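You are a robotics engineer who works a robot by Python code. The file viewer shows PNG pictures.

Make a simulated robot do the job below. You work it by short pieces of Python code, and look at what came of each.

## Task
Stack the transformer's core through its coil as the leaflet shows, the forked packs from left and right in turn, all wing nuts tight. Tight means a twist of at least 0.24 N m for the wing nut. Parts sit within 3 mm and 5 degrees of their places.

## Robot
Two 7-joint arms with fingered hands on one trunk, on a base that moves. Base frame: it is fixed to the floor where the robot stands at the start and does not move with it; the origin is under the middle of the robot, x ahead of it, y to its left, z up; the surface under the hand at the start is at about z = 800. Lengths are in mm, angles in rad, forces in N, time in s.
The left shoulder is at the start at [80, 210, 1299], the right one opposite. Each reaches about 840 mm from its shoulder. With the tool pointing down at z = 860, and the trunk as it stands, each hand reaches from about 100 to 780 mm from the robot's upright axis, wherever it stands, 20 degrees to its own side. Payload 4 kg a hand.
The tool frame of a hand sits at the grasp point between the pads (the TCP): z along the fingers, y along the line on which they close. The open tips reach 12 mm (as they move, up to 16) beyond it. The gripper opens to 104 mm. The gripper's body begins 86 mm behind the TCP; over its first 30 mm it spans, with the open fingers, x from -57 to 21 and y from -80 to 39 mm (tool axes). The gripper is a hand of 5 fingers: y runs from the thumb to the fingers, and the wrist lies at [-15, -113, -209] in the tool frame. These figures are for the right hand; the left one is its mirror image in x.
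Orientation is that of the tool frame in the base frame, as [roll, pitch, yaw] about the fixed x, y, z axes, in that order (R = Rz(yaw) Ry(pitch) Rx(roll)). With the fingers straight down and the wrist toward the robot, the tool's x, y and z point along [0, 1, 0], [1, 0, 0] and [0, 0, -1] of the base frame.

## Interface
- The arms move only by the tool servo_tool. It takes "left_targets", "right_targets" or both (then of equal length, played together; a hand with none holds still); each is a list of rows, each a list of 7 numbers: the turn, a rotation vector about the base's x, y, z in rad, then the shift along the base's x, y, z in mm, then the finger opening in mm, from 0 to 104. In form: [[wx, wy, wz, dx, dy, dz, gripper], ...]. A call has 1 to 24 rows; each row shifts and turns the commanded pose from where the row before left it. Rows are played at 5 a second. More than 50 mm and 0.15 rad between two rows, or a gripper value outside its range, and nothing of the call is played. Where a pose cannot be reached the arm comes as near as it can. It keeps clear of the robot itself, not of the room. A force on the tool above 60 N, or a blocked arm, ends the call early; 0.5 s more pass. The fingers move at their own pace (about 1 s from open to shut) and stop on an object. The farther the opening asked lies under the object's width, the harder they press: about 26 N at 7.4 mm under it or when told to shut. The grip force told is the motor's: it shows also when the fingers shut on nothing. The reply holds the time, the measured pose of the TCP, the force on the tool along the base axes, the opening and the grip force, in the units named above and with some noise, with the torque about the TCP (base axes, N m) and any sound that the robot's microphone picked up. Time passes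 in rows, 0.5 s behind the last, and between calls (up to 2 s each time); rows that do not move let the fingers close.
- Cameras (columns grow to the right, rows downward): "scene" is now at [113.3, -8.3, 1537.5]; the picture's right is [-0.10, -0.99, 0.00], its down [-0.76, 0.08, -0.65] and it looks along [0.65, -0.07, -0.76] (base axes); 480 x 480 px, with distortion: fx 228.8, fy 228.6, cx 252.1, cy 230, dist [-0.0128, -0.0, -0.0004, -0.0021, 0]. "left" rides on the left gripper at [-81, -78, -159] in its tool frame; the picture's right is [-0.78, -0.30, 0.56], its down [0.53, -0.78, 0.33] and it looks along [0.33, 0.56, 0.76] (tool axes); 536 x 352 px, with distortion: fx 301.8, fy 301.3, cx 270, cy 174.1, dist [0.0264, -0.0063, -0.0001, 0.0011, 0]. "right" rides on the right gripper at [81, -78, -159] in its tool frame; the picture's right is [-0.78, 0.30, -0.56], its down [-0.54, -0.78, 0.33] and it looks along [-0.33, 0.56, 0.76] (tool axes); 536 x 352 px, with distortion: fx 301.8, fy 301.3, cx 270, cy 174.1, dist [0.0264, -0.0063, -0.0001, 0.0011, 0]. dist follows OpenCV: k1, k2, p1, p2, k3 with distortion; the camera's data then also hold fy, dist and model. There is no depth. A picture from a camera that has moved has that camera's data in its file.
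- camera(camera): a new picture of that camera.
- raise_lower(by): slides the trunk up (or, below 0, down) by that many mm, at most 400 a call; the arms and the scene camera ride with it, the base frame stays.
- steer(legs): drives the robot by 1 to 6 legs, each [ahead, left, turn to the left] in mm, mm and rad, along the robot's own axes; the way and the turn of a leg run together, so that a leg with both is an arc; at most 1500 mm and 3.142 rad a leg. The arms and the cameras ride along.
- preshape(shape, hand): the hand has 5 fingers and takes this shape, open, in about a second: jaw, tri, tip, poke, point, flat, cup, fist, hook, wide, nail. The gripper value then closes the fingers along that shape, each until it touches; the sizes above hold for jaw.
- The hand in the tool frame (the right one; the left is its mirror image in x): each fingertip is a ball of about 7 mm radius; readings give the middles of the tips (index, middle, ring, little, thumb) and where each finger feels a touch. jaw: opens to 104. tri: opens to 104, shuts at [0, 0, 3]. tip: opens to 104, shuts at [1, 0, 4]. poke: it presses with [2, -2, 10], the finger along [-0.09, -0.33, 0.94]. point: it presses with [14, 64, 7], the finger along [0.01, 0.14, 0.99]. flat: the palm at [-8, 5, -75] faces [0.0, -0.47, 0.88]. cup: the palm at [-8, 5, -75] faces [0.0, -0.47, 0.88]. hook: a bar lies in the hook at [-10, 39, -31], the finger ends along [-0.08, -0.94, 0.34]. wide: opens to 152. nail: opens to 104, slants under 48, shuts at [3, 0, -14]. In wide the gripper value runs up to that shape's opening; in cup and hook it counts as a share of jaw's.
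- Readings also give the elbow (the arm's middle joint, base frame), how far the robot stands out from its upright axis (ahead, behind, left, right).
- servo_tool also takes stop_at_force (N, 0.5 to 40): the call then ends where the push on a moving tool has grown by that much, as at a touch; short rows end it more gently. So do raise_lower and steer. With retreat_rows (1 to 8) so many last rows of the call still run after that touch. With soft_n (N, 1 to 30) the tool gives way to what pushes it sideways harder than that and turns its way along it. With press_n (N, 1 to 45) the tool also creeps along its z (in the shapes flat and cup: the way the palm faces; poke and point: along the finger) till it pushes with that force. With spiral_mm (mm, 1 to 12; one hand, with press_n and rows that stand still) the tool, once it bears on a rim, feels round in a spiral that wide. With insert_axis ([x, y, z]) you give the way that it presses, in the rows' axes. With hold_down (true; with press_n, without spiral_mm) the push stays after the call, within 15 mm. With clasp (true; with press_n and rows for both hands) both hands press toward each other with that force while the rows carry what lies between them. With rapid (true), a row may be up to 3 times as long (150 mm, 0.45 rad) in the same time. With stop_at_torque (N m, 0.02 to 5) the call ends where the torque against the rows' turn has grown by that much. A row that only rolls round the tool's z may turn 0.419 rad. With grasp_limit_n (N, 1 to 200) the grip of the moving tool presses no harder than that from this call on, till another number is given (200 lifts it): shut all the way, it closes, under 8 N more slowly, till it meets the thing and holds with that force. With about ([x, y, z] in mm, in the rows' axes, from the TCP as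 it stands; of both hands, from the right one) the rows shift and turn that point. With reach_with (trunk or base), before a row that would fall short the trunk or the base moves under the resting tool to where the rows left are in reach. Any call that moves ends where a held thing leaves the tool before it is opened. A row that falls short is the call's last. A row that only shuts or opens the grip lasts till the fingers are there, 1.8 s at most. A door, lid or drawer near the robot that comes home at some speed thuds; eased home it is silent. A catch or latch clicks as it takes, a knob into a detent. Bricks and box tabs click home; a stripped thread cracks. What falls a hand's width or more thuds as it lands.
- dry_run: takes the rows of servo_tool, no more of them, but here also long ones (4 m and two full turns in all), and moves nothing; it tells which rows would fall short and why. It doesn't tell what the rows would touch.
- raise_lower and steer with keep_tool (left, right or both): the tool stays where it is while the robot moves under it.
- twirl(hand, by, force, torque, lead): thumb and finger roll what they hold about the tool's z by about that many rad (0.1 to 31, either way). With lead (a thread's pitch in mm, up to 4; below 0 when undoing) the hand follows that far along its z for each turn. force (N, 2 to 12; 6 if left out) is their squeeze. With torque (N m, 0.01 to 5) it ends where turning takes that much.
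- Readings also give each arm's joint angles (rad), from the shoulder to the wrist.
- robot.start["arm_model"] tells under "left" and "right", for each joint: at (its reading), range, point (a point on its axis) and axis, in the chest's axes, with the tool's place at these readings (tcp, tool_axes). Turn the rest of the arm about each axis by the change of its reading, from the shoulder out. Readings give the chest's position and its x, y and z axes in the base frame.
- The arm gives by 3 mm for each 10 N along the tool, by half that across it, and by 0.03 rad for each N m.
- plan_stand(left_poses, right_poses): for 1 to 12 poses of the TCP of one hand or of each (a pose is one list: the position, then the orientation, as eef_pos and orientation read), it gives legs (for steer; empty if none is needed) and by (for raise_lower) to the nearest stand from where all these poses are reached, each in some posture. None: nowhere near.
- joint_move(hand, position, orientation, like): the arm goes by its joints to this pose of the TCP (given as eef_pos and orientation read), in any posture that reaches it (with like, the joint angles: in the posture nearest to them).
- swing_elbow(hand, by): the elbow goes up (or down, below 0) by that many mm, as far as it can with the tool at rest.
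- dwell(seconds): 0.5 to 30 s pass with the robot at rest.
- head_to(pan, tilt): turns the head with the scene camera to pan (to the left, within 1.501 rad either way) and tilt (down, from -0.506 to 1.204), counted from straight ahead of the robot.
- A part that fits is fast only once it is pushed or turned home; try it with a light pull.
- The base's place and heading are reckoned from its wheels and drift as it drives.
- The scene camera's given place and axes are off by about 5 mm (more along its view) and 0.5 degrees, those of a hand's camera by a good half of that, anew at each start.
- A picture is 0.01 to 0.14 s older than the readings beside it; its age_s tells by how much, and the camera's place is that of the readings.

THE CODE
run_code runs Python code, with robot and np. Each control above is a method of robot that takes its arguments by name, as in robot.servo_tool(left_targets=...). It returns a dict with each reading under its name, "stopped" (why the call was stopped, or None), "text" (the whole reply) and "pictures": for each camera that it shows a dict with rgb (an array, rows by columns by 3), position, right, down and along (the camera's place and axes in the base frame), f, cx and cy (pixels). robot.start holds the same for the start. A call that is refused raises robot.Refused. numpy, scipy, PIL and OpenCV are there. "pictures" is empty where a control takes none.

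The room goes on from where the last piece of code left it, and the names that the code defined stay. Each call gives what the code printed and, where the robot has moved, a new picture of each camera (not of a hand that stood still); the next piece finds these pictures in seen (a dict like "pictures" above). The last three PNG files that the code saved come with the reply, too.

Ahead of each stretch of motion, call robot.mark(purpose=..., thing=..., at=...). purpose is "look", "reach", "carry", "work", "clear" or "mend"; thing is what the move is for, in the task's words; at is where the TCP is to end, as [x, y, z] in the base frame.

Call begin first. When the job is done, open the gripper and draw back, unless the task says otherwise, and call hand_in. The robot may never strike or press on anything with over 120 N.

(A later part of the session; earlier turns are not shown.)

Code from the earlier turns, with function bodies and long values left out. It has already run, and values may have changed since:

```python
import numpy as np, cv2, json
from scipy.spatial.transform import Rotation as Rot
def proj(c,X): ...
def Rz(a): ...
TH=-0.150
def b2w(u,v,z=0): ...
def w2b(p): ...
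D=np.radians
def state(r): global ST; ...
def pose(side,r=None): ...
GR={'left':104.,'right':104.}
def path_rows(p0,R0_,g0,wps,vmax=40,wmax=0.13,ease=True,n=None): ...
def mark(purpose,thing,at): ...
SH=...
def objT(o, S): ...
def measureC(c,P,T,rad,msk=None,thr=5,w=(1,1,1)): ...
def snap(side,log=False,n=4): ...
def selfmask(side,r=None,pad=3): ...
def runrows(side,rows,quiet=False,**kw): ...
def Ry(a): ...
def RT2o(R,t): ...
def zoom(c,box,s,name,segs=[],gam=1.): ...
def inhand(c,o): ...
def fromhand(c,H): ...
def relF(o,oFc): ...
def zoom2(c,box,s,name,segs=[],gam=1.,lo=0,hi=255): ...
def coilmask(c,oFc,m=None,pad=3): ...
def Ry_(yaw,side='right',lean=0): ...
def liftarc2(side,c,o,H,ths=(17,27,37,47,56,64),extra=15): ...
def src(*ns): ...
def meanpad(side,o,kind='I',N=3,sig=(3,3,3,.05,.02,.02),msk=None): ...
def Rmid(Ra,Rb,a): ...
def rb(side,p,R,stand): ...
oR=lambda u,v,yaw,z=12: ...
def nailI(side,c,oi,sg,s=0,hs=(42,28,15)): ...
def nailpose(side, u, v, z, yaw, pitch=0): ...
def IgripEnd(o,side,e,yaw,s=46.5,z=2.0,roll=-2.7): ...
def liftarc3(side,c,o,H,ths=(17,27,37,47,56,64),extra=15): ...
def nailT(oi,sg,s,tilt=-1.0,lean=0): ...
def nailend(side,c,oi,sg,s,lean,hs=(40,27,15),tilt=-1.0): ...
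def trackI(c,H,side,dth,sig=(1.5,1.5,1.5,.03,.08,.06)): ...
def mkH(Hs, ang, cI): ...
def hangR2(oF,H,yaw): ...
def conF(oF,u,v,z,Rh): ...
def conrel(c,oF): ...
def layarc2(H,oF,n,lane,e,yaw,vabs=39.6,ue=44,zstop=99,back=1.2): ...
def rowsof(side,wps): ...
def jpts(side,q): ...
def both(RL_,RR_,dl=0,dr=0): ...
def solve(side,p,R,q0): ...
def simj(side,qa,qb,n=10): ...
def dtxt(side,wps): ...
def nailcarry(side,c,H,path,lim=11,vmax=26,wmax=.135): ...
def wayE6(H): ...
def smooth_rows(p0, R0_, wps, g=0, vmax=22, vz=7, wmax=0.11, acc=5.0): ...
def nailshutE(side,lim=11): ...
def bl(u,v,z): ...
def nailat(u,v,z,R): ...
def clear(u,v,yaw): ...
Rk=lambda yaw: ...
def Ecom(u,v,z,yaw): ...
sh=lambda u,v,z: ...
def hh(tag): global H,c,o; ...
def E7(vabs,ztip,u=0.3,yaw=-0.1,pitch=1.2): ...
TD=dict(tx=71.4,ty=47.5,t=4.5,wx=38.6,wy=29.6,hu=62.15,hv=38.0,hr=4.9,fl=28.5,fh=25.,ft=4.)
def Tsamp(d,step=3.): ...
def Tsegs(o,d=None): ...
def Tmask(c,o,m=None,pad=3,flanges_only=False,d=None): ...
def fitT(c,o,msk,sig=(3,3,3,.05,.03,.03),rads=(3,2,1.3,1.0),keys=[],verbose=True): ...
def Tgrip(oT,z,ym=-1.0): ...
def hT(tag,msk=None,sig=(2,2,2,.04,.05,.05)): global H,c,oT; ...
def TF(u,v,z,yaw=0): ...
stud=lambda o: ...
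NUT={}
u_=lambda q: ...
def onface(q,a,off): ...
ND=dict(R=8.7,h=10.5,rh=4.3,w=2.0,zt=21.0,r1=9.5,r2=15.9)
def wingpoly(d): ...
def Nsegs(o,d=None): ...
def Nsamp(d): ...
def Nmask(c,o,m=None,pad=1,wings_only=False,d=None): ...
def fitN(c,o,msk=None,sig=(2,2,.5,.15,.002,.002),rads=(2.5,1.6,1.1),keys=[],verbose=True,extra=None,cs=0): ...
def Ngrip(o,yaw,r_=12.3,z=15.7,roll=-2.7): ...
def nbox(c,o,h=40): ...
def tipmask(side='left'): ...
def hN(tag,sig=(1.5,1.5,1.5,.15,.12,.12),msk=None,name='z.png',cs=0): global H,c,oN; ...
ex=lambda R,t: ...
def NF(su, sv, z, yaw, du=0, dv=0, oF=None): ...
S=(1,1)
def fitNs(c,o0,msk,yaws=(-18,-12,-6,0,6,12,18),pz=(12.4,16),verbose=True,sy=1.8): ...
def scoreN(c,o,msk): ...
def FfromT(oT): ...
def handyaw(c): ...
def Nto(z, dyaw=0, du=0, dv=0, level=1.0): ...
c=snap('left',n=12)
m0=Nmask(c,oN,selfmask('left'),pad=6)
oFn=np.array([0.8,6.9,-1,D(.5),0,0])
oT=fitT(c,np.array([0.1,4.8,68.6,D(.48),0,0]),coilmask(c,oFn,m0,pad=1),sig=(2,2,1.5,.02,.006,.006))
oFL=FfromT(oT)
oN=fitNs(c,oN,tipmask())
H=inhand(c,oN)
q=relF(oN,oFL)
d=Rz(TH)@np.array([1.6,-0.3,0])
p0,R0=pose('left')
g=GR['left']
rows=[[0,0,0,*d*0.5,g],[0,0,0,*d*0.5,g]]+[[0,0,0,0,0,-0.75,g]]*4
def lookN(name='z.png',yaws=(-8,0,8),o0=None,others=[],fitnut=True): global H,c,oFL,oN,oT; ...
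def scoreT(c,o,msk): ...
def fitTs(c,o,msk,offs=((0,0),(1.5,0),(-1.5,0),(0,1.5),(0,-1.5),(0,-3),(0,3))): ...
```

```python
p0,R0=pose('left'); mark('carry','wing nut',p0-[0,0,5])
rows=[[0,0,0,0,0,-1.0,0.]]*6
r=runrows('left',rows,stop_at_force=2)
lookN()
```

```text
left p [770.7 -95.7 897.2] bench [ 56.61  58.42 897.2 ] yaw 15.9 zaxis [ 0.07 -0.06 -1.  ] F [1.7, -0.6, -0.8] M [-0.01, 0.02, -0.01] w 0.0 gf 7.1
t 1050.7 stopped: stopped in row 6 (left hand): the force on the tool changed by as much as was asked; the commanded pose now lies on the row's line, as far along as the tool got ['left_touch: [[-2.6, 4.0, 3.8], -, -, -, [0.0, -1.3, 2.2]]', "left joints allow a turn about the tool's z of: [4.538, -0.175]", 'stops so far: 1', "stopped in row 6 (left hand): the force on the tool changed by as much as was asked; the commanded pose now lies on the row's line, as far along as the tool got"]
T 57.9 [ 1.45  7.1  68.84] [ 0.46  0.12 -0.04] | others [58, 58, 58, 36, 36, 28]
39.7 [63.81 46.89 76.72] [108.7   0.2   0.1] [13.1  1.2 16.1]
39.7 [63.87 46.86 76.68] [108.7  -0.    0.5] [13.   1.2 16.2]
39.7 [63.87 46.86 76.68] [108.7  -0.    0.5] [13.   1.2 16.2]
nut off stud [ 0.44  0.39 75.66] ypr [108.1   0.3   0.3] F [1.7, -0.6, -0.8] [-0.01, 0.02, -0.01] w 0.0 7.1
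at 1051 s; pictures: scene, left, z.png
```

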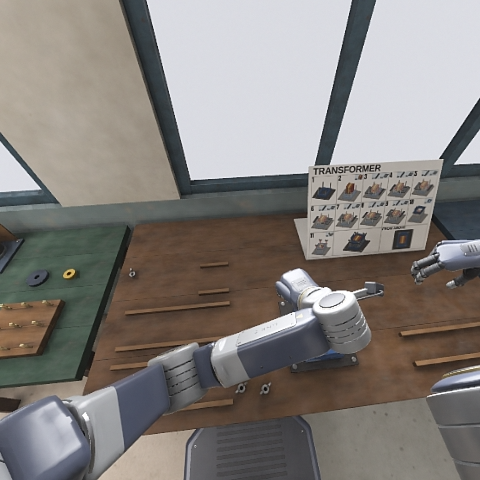

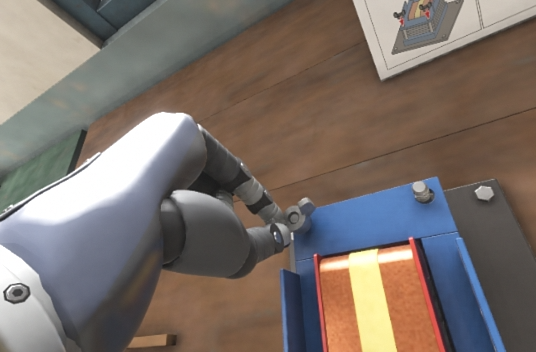

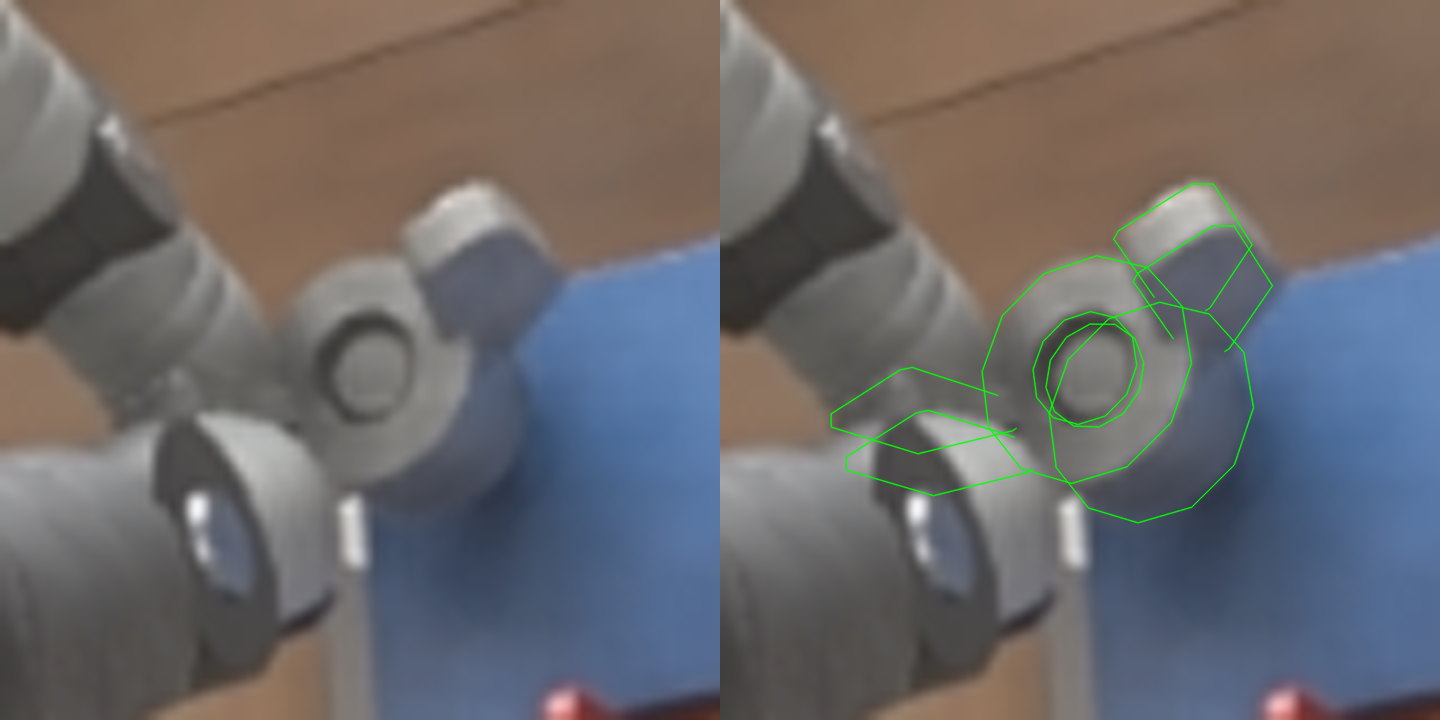

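```python
p0,R0=pose('left'); ab=R0@H[1]; print(ab)
n=21; a=-0.148
# dry run with explicit rows
rows=[]; ax=p0+ab; pp=p0.copy()
for i in range(n):
    pn=ax+Rz(a*(i+1))@(p0-ax); pn[2]=p0[2]-1.25*abs(a)*(i+1)/2/np.pi
    rows.append([0,0,a,*map(float,pn-pp),0.]); pp=pn
t=robot.dry_run(left_targets=rows)['text']; print(t[:600])
print(pp)
```

```text
[  4.3  -13.85 -19.8 ]
every row is in reach
left fingertips at the last pose, as now bent (base frame): [[771.0, -123.0, 893.0], [789.0, -135.0, 953.0], [794.0, -151.0, 960.0], [796.0, -163.0, 964.0], [785.0, -121.0, 893.0]]
[ 779.77 -123.24  896.58]
at 1051 s; pictures: scene
```

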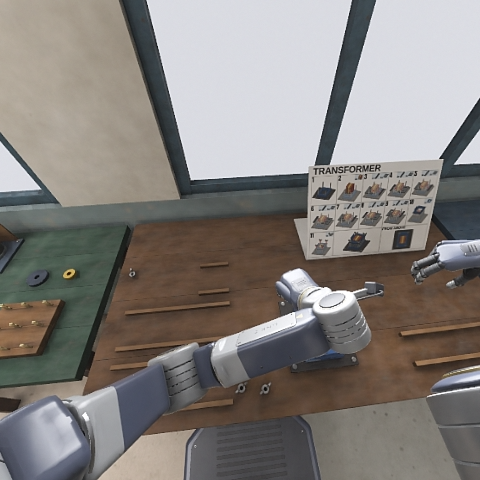

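```python
mark('work','wing nut',pp)
r=runrows('left',rows,stop_at_torque=0.15)
print(r['text'].split('stops so far')[1])
lookN()
```

```text
left p [ 780.2 -122.8  896.5] bench [ 70.05  33.04 896.5 ] yaw -162.16 zaxis [-0.08  0.05 -0.99] F [0.0, 3.6, -0.3] M [-0.01, 0.0, 0.06] w 3.0 gf 7.4
t 1055.4 stopped: None ['left_touch: [[-2.4, 3.3, 2.4], -, -, -, [0.0, -2.2, 3.2]]', "left joints allow a turn about the tool's z of: [0.175, -4.363]", 'stops so far: 1']
: 1
T 45.5 [-0.28  7.36 68.49] [ 0.73  0.07 -0.06] | others [45, 45, 45, 44, 43, 34]
38.8 [60.91 46.47 75.22] [-64.8  -1.    3.4] [14.4  0.3 17. ]
38.7 [61.18 46.23 75.22] [-79.3  -0.7   1. ] [14.2  4.  16.4]
38.6 [61.17 46.24 75.25] [-64.   -0.4   1.4] [14.7  0.1 16.4]
nut off stud [-0.55 -0.57 74.51] ypr [-65.6   3.3  -1.1] F [0.0, 3.6, -0.3] [-0.01, 0.0, 0.06] w 3.0 7.4
at 1055 s; pictures: scene, left, z.png
```

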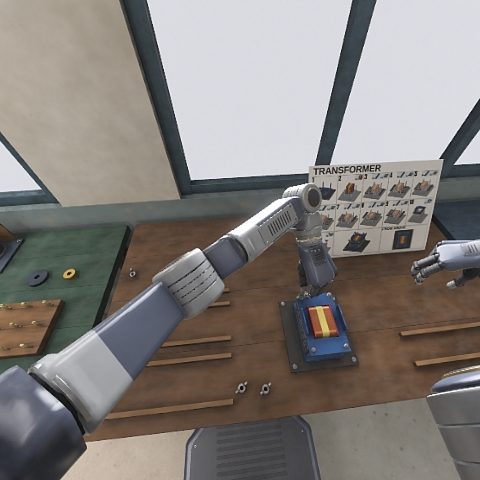

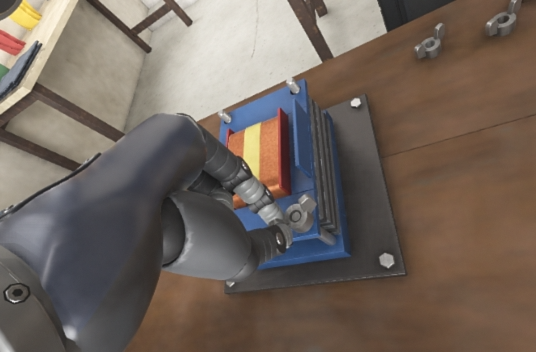

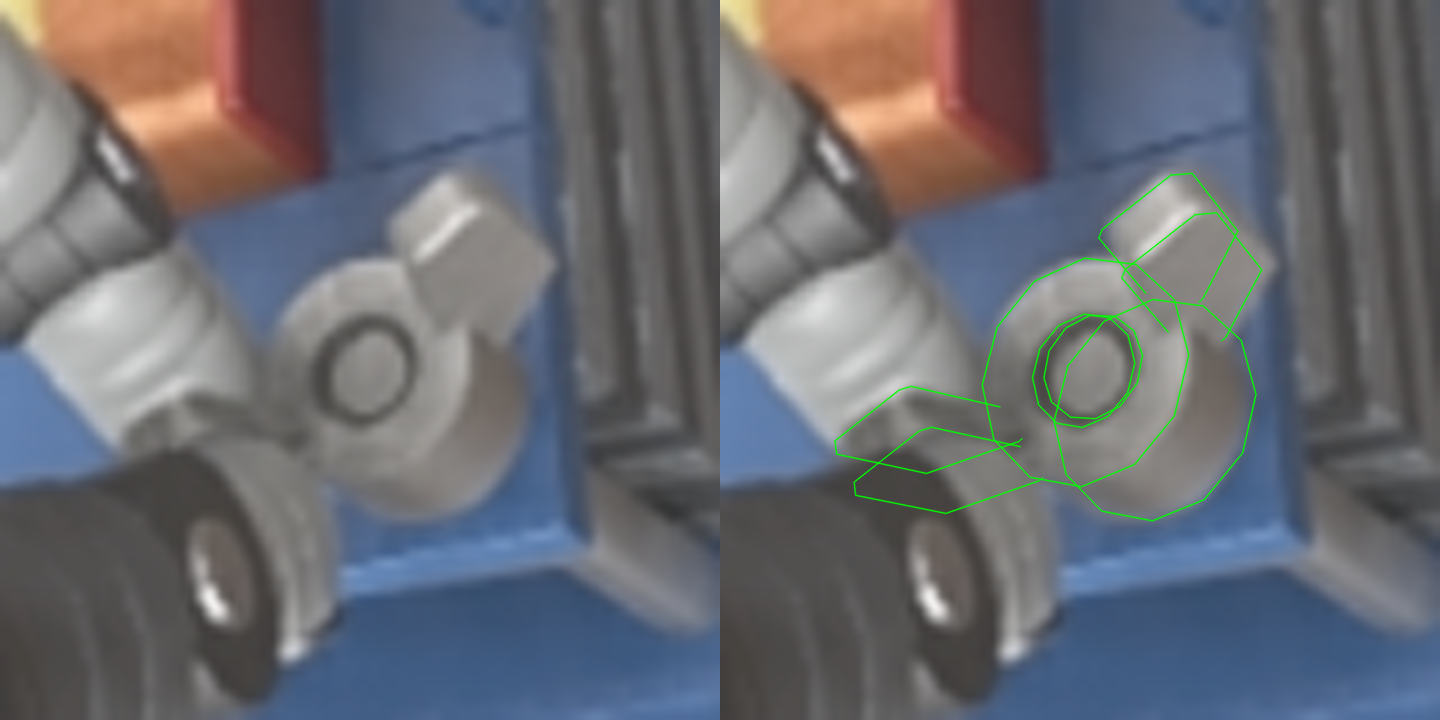

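```python
q=relF(oN,oFL); print(q)
ON={}  # nuts on studs: frame coords (z, yaw)
ON[(1,1)]=[75.0,-68.]
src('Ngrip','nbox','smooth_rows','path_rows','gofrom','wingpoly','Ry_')
print(wingpoly(ND))
for k in ('N1','N2'):
    o_=fitN(c,NUT[k],None,sig=(3,3,.3,.15,.002,.002),cs=6); print(k,NUT[k].round(2),o_.round(2))
    NUT[k+'b']=o_
zoom2(c,(400,0,536,80),5,'z.png',Nsegs(NUT['N1b'])+Nsegs(NUT['N2b']),gam=.8)
```

```text
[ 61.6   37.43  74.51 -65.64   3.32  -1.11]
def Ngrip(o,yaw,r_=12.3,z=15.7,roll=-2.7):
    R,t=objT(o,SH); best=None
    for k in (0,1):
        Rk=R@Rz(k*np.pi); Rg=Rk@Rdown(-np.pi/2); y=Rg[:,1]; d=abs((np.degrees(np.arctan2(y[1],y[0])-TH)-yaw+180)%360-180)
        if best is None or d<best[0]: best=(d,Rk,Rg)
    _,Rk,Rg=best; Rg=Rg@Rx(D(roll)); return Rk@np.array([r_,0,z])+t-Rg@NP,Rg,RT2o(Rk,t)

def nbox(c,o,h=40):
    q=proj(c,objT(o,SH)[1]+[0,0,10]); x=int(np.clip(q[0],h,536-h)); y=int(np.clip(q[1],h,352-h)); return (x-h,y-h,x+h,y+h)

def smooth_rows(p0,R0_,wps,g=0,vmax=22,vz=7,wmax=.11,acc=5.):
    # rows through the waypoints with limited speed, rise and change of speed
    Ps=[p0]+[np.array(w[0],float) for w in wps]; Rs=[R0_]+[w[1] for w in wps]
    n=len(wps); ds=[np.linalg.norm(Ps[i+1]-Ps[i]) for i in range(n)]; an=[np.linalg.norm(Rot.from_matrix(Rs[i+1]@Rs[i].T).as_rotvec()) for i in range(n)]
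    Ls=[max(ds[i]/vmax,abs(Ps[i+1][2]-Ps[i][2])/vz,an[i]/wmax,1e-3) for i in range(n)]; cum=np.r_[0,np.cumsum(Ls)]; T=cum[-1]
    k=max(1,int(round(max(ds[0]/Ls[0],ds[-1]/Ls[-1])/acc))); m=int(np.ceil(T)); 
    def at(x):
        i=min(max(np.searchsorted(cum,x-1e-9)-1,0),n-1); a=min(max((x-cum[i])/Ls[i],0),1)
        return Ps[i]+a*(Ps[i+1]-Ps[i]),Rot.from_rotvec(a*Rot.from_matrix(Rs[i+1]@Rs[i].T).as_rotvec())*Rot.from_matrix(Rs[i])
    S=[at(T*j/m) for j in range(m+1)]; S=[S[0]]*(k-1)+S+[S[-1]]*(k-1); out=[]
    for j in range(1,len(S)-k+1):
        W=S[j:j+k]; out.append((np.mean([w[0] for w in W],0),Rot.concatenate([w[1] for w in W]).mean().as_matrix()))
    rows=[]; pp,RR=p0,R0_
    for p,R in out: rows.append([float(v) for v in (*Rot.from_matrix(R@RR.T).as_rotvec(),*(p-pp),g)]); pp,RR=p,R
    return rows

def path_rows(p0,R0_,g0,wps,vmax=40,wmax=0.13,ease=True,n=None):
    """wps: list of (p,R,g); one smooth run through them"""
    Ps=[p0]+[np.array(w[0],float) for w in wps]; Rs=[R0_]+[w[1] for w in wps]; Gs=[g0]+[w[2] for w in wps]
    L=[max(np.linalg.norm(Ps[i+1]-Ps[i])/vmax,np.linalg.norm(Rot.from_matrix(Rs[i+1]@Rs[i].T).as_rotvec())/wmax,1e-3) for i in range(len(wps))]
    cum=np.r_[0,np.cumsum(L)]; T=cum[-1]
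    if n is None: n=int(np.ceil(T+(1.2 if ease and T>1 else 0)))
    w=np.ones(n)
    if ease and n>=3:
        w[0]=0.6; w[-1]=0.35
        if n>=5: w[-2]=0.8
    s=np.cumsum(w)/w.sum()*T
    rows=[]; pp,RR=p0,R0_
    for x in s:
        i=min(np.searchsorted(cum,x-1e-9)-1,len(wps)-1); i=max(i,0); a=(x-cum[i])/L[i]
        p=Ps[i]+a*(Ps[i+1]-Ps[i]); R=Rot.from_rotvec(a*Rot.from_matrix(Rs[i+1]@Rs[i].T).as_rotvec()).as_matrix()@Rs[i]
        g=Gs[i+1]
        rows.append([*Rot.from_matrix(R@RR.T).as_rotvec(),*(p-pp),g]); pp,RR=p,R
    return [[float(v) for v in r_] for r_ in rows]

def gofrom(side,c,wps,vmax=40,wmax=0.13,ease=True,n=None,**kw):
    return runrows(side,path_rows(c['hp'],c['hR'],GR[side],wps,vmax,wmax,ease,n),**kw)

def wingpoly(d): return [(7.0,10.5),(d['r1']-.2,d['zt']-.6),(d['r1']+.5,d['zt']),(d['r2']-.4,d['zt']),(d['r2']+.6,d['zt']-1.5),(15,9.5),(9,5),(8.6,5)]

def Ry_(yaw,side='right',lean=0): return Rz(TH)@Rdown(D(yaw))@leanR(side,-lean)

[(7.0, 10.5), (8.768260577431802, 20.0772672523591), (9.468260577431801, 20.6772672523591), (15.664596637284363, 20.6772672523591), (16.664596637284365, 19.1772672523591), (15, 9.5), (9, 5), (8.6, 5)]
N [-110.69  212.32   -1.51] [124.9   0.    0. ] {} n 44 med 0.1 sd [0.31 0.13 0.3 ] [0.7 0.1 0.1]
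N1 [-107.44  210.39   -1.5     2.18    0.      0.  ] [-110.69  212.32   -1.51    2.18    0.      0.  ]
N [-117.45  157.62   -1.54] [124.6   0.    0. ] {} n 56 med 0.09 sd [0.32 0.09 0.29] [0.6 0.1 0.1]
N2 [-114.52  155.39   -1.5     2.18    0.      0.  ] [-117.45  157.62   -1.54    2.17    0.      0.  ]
at 1055 s; pictures: z.png
```

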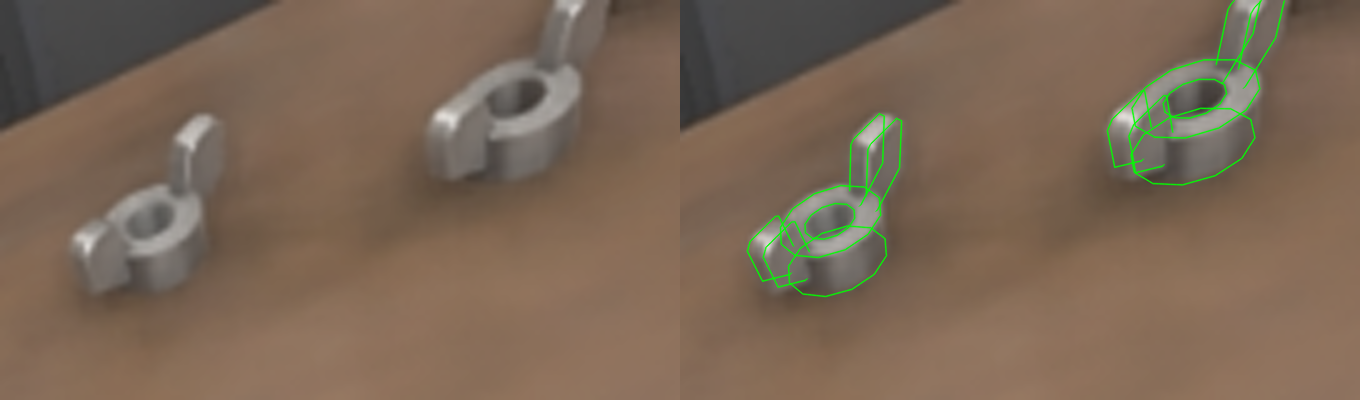

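```python
NUT['N1']=NUT.pop('N1b'); NUT['N2']=NUT.pop('N2b')
pg,Rg,oN2=Ngrip(NUT['N2'],-145); print(w2b(pg),np.degrees(oN2[3]))
p0,R0=pose('left')
pa=p0+[0,0,30]; pb=b2w(-70,110,928); ph=pg+[0,0,28]
Rm=Rot.from_rotvec(.7*Rot.from_matrix(Rg@R0.T).as_rotvec()).as_matrix()@R0
wps=[(pa,R0,16),(pb,Rm,16),(ph,Rg,16),(pg,Rg,16)]
print(dtxt('left',wps))
rows=[[0,0,0,0,0,0,16.]]+smooth_rows(p0,R0,wps[:3],16.,vmax=32,vz=16,wmax=.11,acc=9.)
print(len(rows)); P_=p0+np.cumsum(np.array(rows)[:,3:6],0); print(np.array([w2b(p) for p in P_]).round(0))
```

```text
[-109.33  147.06  817.93] -55.393349027331126
every row is in reach
14
[[  70.   33.  897.]
 [  70.   33.  904.]
 [  68.   34.  920.]
 [  53.   43.  927.]
 [  24.   58.  927.]
 [  -4.   73.  927.]
 [ -32.   89.  928.]
 [ -58.  104.  927.]
 [ -75.  115.  918.]
 [ -82.  122.  902.]
 [ -90.  129.  886.]
 [ -98.  136.  870.]
 [-105.  143.  854.]
 [-109.  147.  846.]]
at 1055 s; pictures: scene
```

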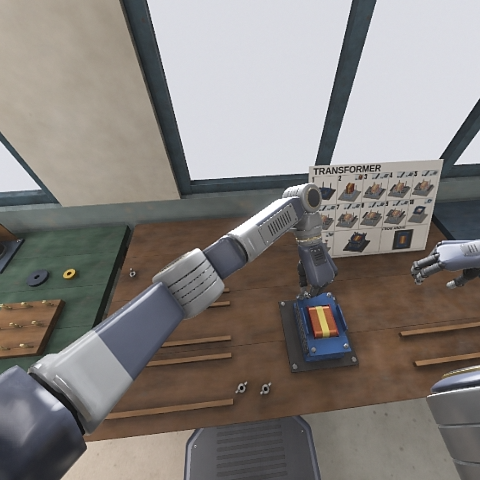

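```python
mark('clear','wing nut',pa)
r=runrows('left',rows[:1],quiet=True)
mark('reach','wing nut',pg)
r=runrows('left',rows[1:])
c=snap('left',n=8)
o_=fitN(c,oN2,tipmask(),sig=(3,3,.3,.15,.002,.002),cs=4); oN2=o_
pg,Rg,oN2=Ngrip(oN2,-145); print('to go',Rz(-TH)@(pg-c['hp']),np.degrees(Rot.from_matrix(Rg@c['hR'].T).as_rotvec()).round(1))
zoom2(c,nbox(c,oN2,50),7,'z.png',Nsegs(oN2),gam=.8); print(ST['left_fingertips'])
```

```text
left p [620.1  14.3 844.3] bench [-108.74  144.67  844.3 ] yaw -145.68 zaxis [-0.04 -0.01 -1.  ] F [-0.3, -1.0, 0.8] M [0.0, -0.03, -0.03] w 17.1 gf 0.0
t 1060.0 stopped: None ["left joints allow a turn about the tool's z of: [2.793, -1.047]", 'stops so far: 1']
N [-117.46  157.92   -1.61] [-55.   -0.1   0. ] {} n 64 med 0.09 sd [0.07 0.16 0.28] [0.3 0.1 0.1]
to go [  0.82   3.06 -28.06] [-0.4  0.4  0.6]
[[0.2, 15.0, 4.7], [7.8, -3.7, -46.7], [25.0, -6.7, -55.1], [35.4, -7.7, -62.0], [0.3, -16.2, 3.0]]
at 1060 s; pictures: scene, left, z.png
```

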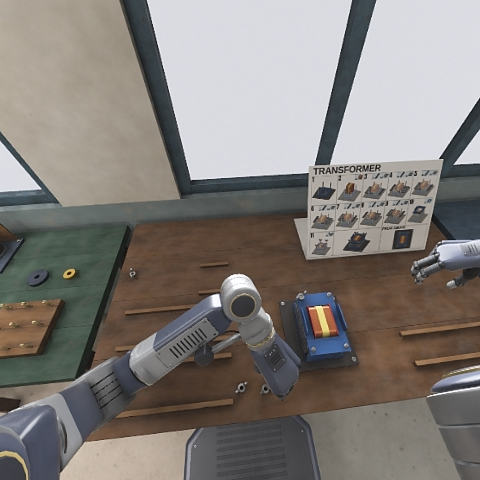

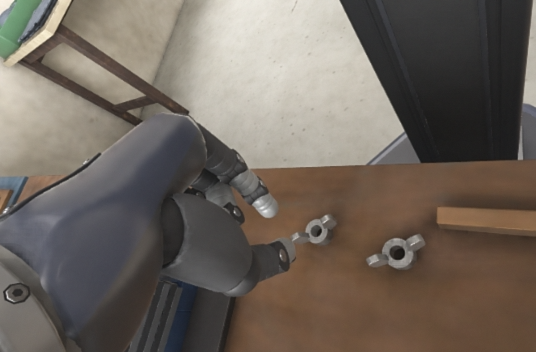

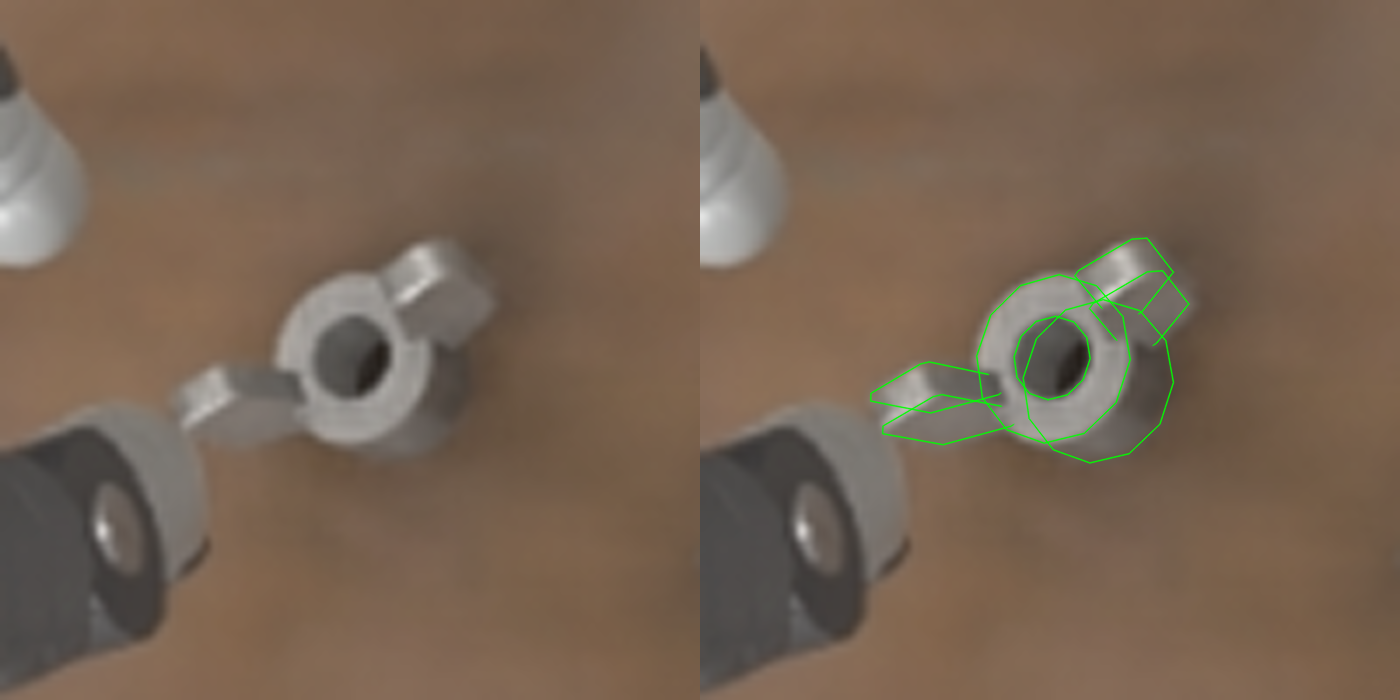

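```python
NUT['N1']=fitN(c,NUT['N1'],None,sig=(3,3,.3,.15,.002,.002),cs=3)
rows=smooth_rows(c['hp'],c['hR'],[(pg+[0,0,8],Rg),(pg,Rg)],16.,vmax=12,vz=9,acc=4.)
r=runrows('left',rows)
c=snap('left',n=8)
oN2=fitN(c,oN2,tipmask(),sig=(3,3,.3,.15,.002,.002),cs=2)
pg,Rg,oN2=Ngrip(oN2,-145); print('to go (tool)',(c['hR'].T@(pg-c['hp'])).round(2),np.degrees(Rot.from_matrix(Rg@c['hR'].T).as_rotvec()).round(1))
zoom2(c,nbox(c,oN2,40),9,'z.png',Nsegs(oN2),gam=.8)
```

```text
N [-110.49  212.87   -1.47] [124.    0.1   0. ] {} n 65 med 0.09 sd [0.06 0.08 0.27] [0.2 0.1 0.1]
left p [621.5  18.1 818.8] bench [-107.92  148.64  818.8 ] yaw -145.12 zaxis [-0.04 -0.02 -1.  ] F [-0.3, 0.0, -0.1] M [0.02, 0.02, -0.01] w 17.1 gf 0.0
t 1061.3 stopped: None ["left joints allow a turn about the tool's z of: [2.793, -0.873]", 'stops so far: 1']
N [-117.31  158.05   -1.85] [-55.1  -0.1   0. ] {} n 63 med 0.15 sd [0.08 0.2  0.28] [0.4 0.1 0.1]
to go (tool) [-0.47 -0.49 -0.35] [-0.   0.3 -0.1]
at 1061 s; pictures: scene, left, z.png
```

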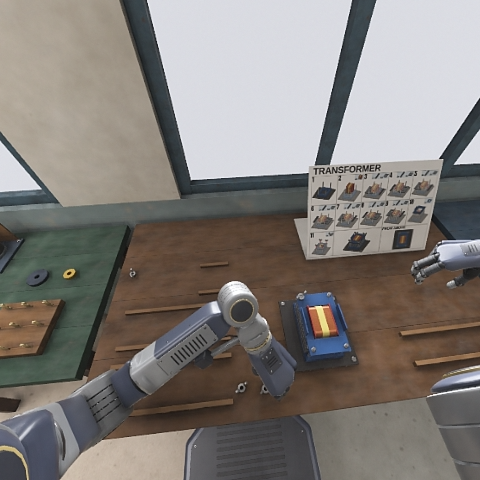

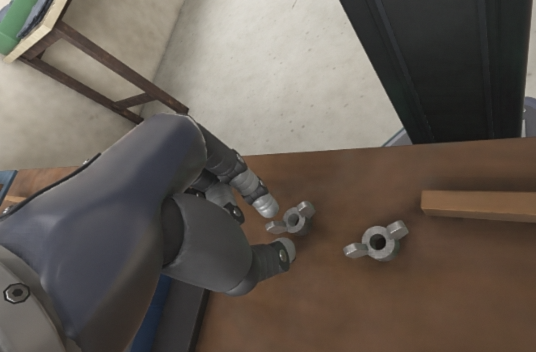

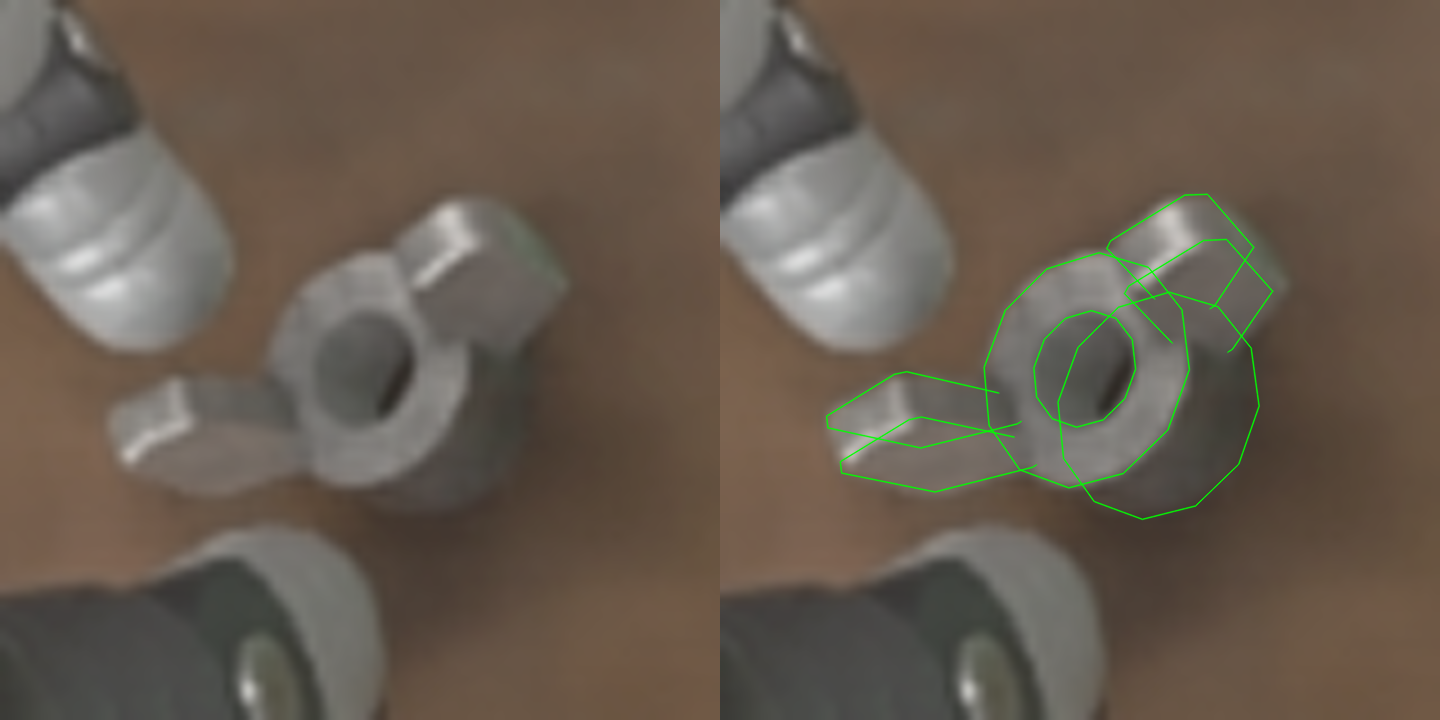

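```python
H=inhand(c,oN2)
r=runrows('left',[[0,0,0,0,0,0,0.]],grasp_limit_n=7)
c=snap('left',n=8); oN=fitNs(c,oN2,tipmask(),yaws=(-12,-6,0,6,12)); H=inhand(c,oN)
print(ST['left_fingertips'],ST.get('left_touch'))
zoom2(c,nbox(c,oN,40),9,'z.png',Nsegs(oN),gam=.8)
```

```text
left p [621.8  18.2 818.8] bench [-107.64  148.78  818.8 ] yaw -145.24 zaxis [-0.04 -0.02 -1.  ] F [-0.5, 0.8, -1.2] M [0.04, 0.03, -0.02] w 0.0 gf 7.4
t 1062.8 stopped: None ['left_mean force: [0.24, 0.04, -0.05]', 'left_touch: [[-1.4, 3.3, 3.9], -, -, -, [-0.5, 0.2, 3.4]]', 'right_mean force: [-0.19, 0.04, 0.06]', "left joints allow a turn about the tool's z of: [2.793, -0.873]", 'stops so far: 1']
42.1 [-117.4   157.76   -2.58] [-60.2   1.    0.3] [12.4  1.5 16.2]
42.0 [-117.4   157.83   -2.5 ] [-60.4   1.    0.4] [12.4  1.5 16.2]
42.0 [-117.4   157.83   -2.5 ] [-60.4   1.    0.4] [12.4  1.5 16.2]
[[-2.2, 7.8, 3.0], [7.6, -3.5, -51.5], [24.3, -7.2, -60.1], [36.5, -8.4, -66.3], [0.7, -5.8, 2.8]] [[-1.4, 3.3, 3.9], None, None, None, [-0.5, 0.2, 3.4]]
at 1063 s; pictures: scene, left, z.png
```

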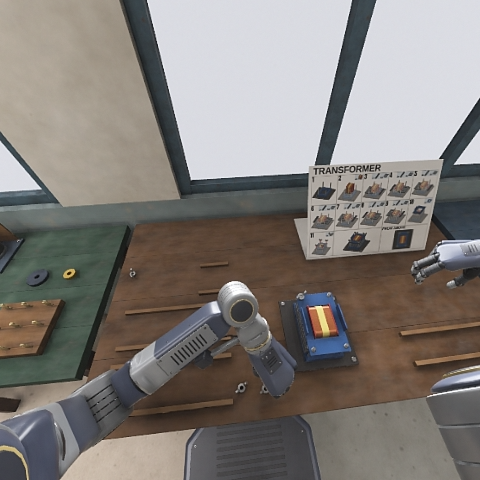

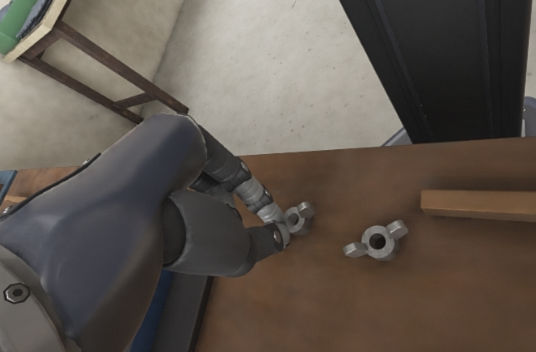

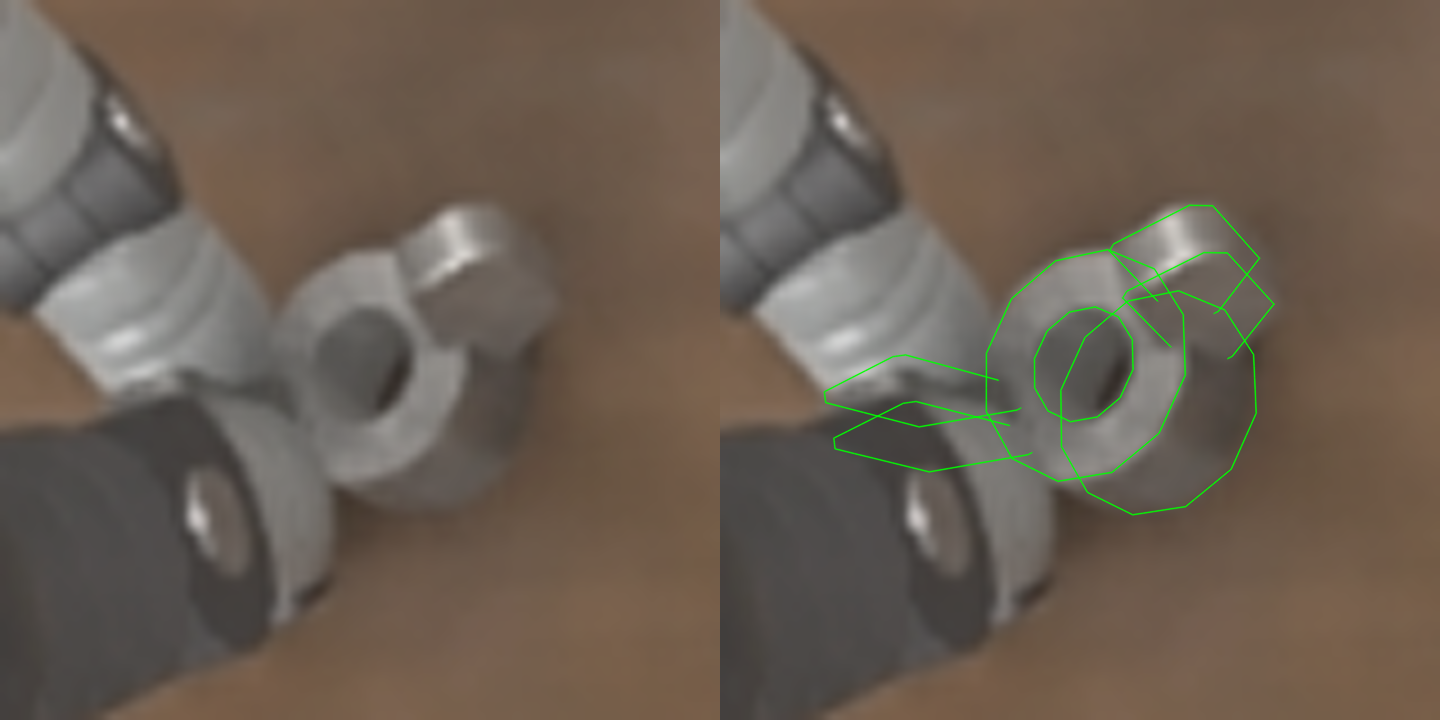

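```python
oFL=np.array([0.8,6.9,-0.3,D(.55),0,0]); oT=np.array([0.64,6.1,67.6,D(.45),0,0])
S=(-1,1); pt,Rt=NF(*S,92,-75); p0,R0=c['hp'],c['hR']
def mid(Ra,Rb,a): return Rot.from_rotvec(a*Rot.from_matrix(Rb@Ra.T).as_rotvec()).as_matrix()@Ra
wps=[(p0+[0,0,20],R0),(b2w(-95,118,900),mid(R0,Rt,.45)),(b2w(*(w2b(pt)[:2]+[-12,22]),922),mid(R0,Rt,.85)),(pt,Rt)]
print(w2b(pt),dtxt('left',[(*w,0) for w in wps]))
rows=smooth_rows(p0,R0,wps,0.,vmax=24,vz=15,wmax=.125,acc=6.)
P_=p0+np.cumsum(np.array(rows)[:,3:6],0); print(len(rows),np.array([w2b(p) for p in P_]).round(0).tolist())
```

```text
[-49.05  48.99 911.67] every row is in reach
14 [[-109.0, 147.0, 822.0], [-108.0, 146.0, 831.0], [-107.0, 143.0, 845.0], [-104.0, 137.0, 858.0], [-101.0, 131.0, 871.0], [-98.0, 125.0, 884.0], [-94.0, 118.0, 895.0], [-88.0, 109.0, 904.0], [-80.0, 98.0, 909.0], [-72.0, 87.0, 915.0], [-64.0, 75.0, 918.0], [-57.0, 62.0, 917.0], [-52.0, 54.0, 914.0], [-49.0, 49.0, 912.0]]
at 1063 s; pictures: scene
```

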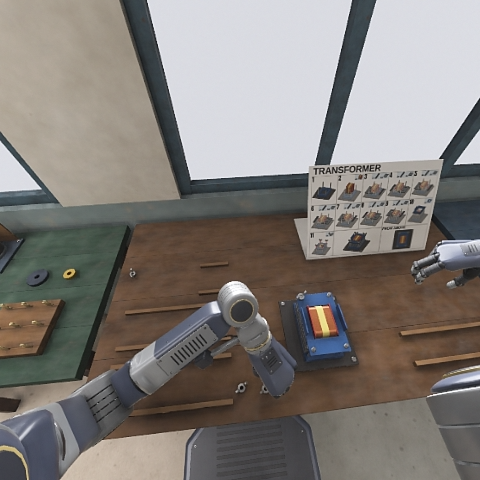

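```python
mark('carry','wing nut',NF(*S,75.7,-75)[0])
r=runrows('left',rows)
def onstud(s,z=None,yaw=None):
    RF,tF=objT(oFL,SH); z_,a=ON[s]; return RT2o(RF@Rz(D(a if yaw is None else yaw)),RF@np.array([s[0]*62.15,s[1]*38,z_ if z is None else z])+tF)
oth=lambda: [onstud(s) for s in ON if s!=S]
lookN(others=oth())
zoom(c,(0,0,536,352),2,'l.png',Tsegs(oT)+stud(oFL)+Nsegs(oN),gam=.8)
```

```text
left p [664.7 -87.  913.1] bench [-49.5   51.18 913.1 ] yaw -74.39 zaxis [ 0.02 -0.07 -1.  ] F [-0.5, -0.4, 0.6] M [-0.02, 0.04, 0.0] w 0.0 gf 6.9
t 1066.1 stopped: None ['left_touch: [[-1.5, 2.7, 4.5], -, -, -, [-1.0, -1.3, 4.4]]', "left joints allow a turn about the tool's z of: [3.491, -1.222]", 'stops so far: 1']
T 55.1 [ 0.37  6.09 69.92] [ 0.4  -0.26  0.1 ] | others [55, 55, 55, 55, 45, 37]
27.7 [-61.54  45.45  94.67] [10.8 -1.5  1.1] [12.2  0.8 16.3]
27.6 [-61.54  45.39  94.58] [10.9 -1.6  1.2] [12.2  0.8 16.4]
27.6 [-61.54  45.39  94.58] [10.9 -1.6  1.2] [12.2  0.8 16.4]
nut off stud [ 0.39  0.99 92.73] ypr [10.3  0.9 -1.3] F [-0.5, -0.4, 0.6] [-0.02, 0.04, 0.0] w 0.0 6.9
at 1066 s; pictures: scene, left, z.png, l.png
```

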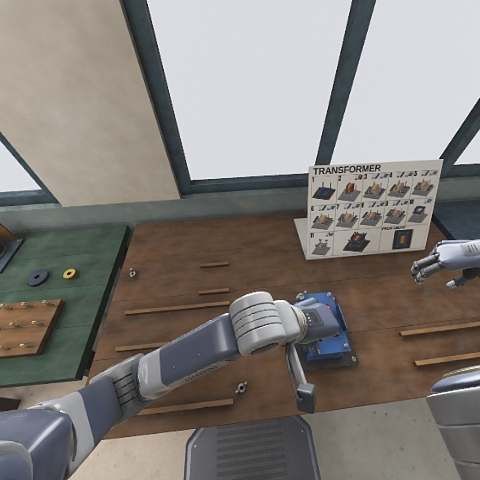

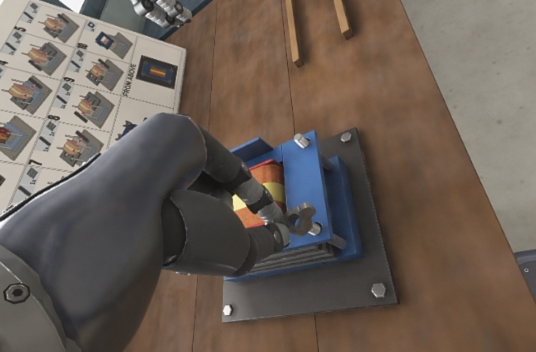

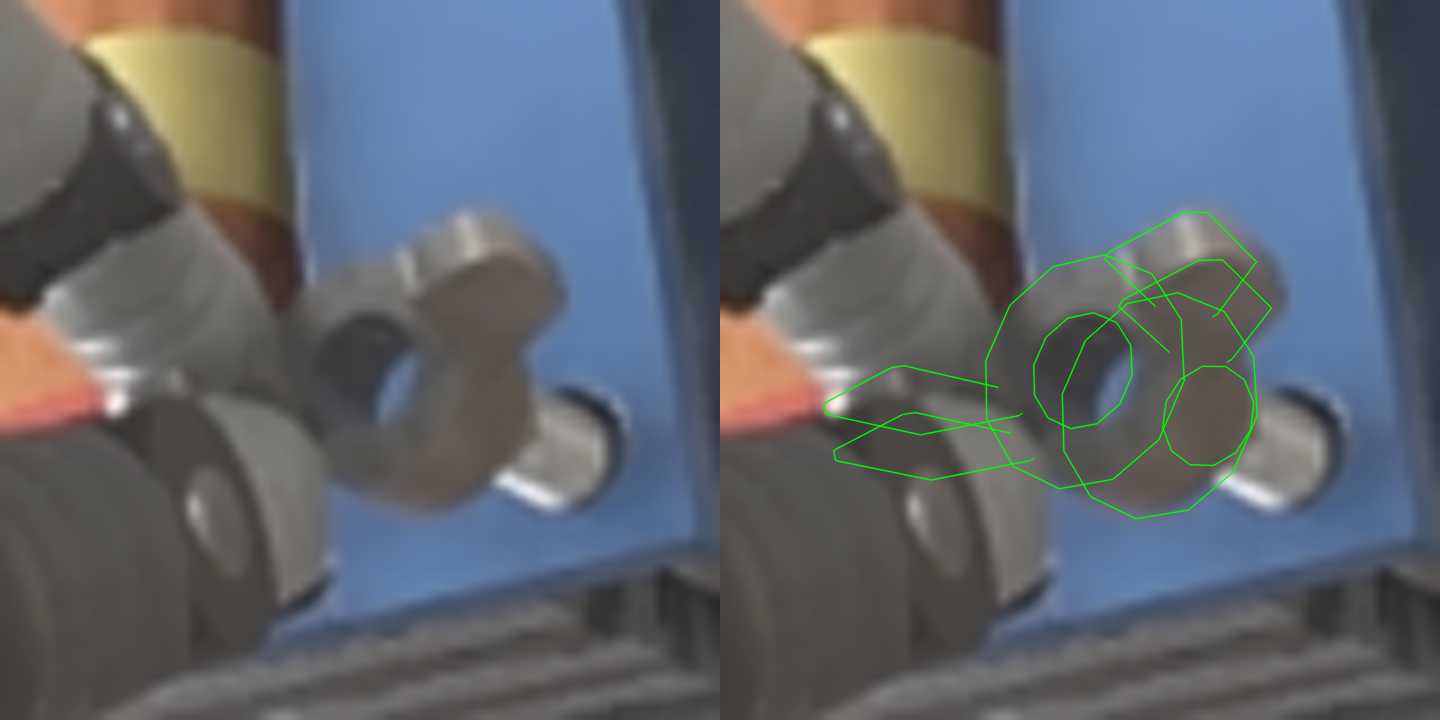

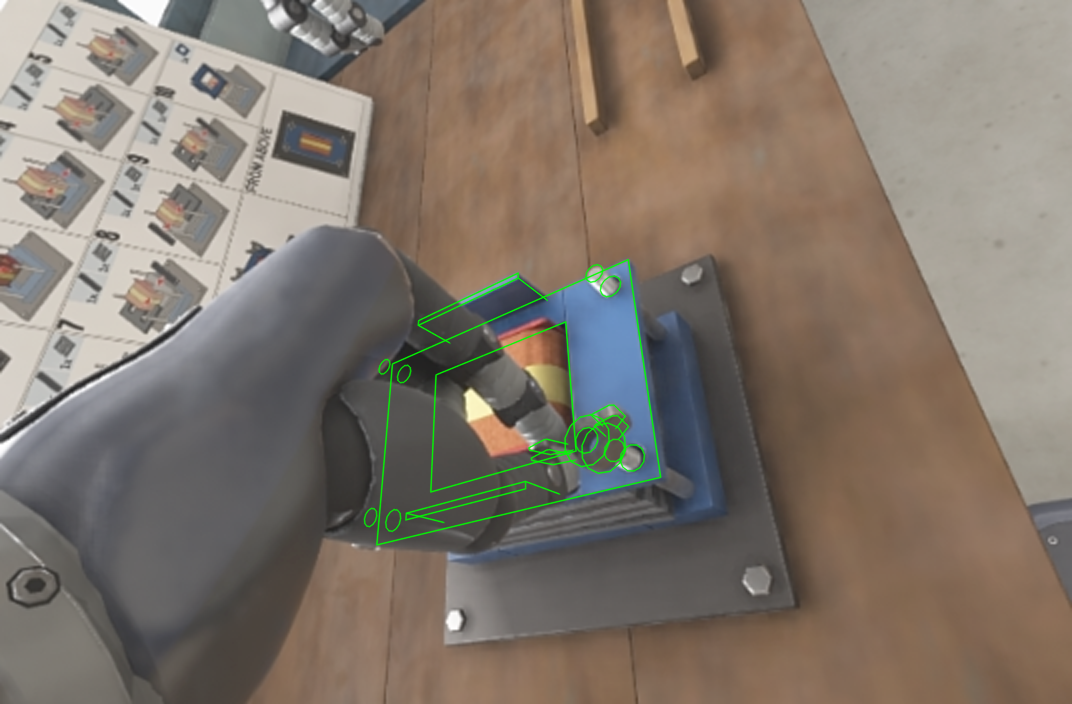

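```python
def Ndown(zend=74.6,F=2.2,first=87.5,step=1.6):
    p1,R1_=Nto(first); q=relF(oN,oFL)
    rows=path_rows(c['hp'],c['hR'],0,[(p1,R1_,0)],vmax=3,ease=False,n=max(2,int(np.ceil((q[2]-first)/3))))
    n=int(np.ceil((first-zend)/step)); rows+=[[0,0,0,0,0,-(first-zend)/n,0.]]*n
    return runrows('left',rows,stop_at_force=F)
r=Ndown()
lookN(others=oth())
```

```text
left p [664.3 -88.3 897.7] bench [-49.7   49.83 897.7 ] yaw -74.54 zaxis [ 0.03 -0.04 -1.  ] F [-1.4, 0.4, 1.5] M [-0.01, 0.0, 0.0] w 0.0 gf 6.7
t 1069.0 stopped: stopped in row 11 (left hand): the force on the tool changed by as much as was asked; the commanded pose now lies on the row's line, as far along as the tool got ['left_touch: [[-0.9, 3.3, 4.6], -, -, -, [-1.1, -0.5, 2.6]]', "left joints allow a turn about the tool's z of: [3.491, -1.222]", 'stops so far: 1', "stopped in row 11 (left hand): the force on the tool changed by as much as was asked; the commanded pose now lies on the row's line, as far along as the tool got"]
T 36.0 [ 0.19  7.76 69.19] [ 0.59 -0.17 -0.01] | others [35, 35, 35, 35, 33, 26]
34.7 [-61.73  45.82  76.92] [10.5  1.2 -0.3] [12.7  1.3 16.4]
34.6 [-61.76  45.87  76.96] [10.2  1.5 -0.3] [12.7  1.4 16.4]
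34.6 [-61.76  45.87  76.96] [10.2  1.5 -0.3] [12.7  1.4 16.4]
nut off stud [ 0.55 -0.02 75.76] ypr [ 9.8 -0.3  1.4] F [-1.4, 0.4, 1.5] [-0.01, 0.0, 0.0] w 0.0 6.7
at 1069 s; pictures: scene, left, z.png
```

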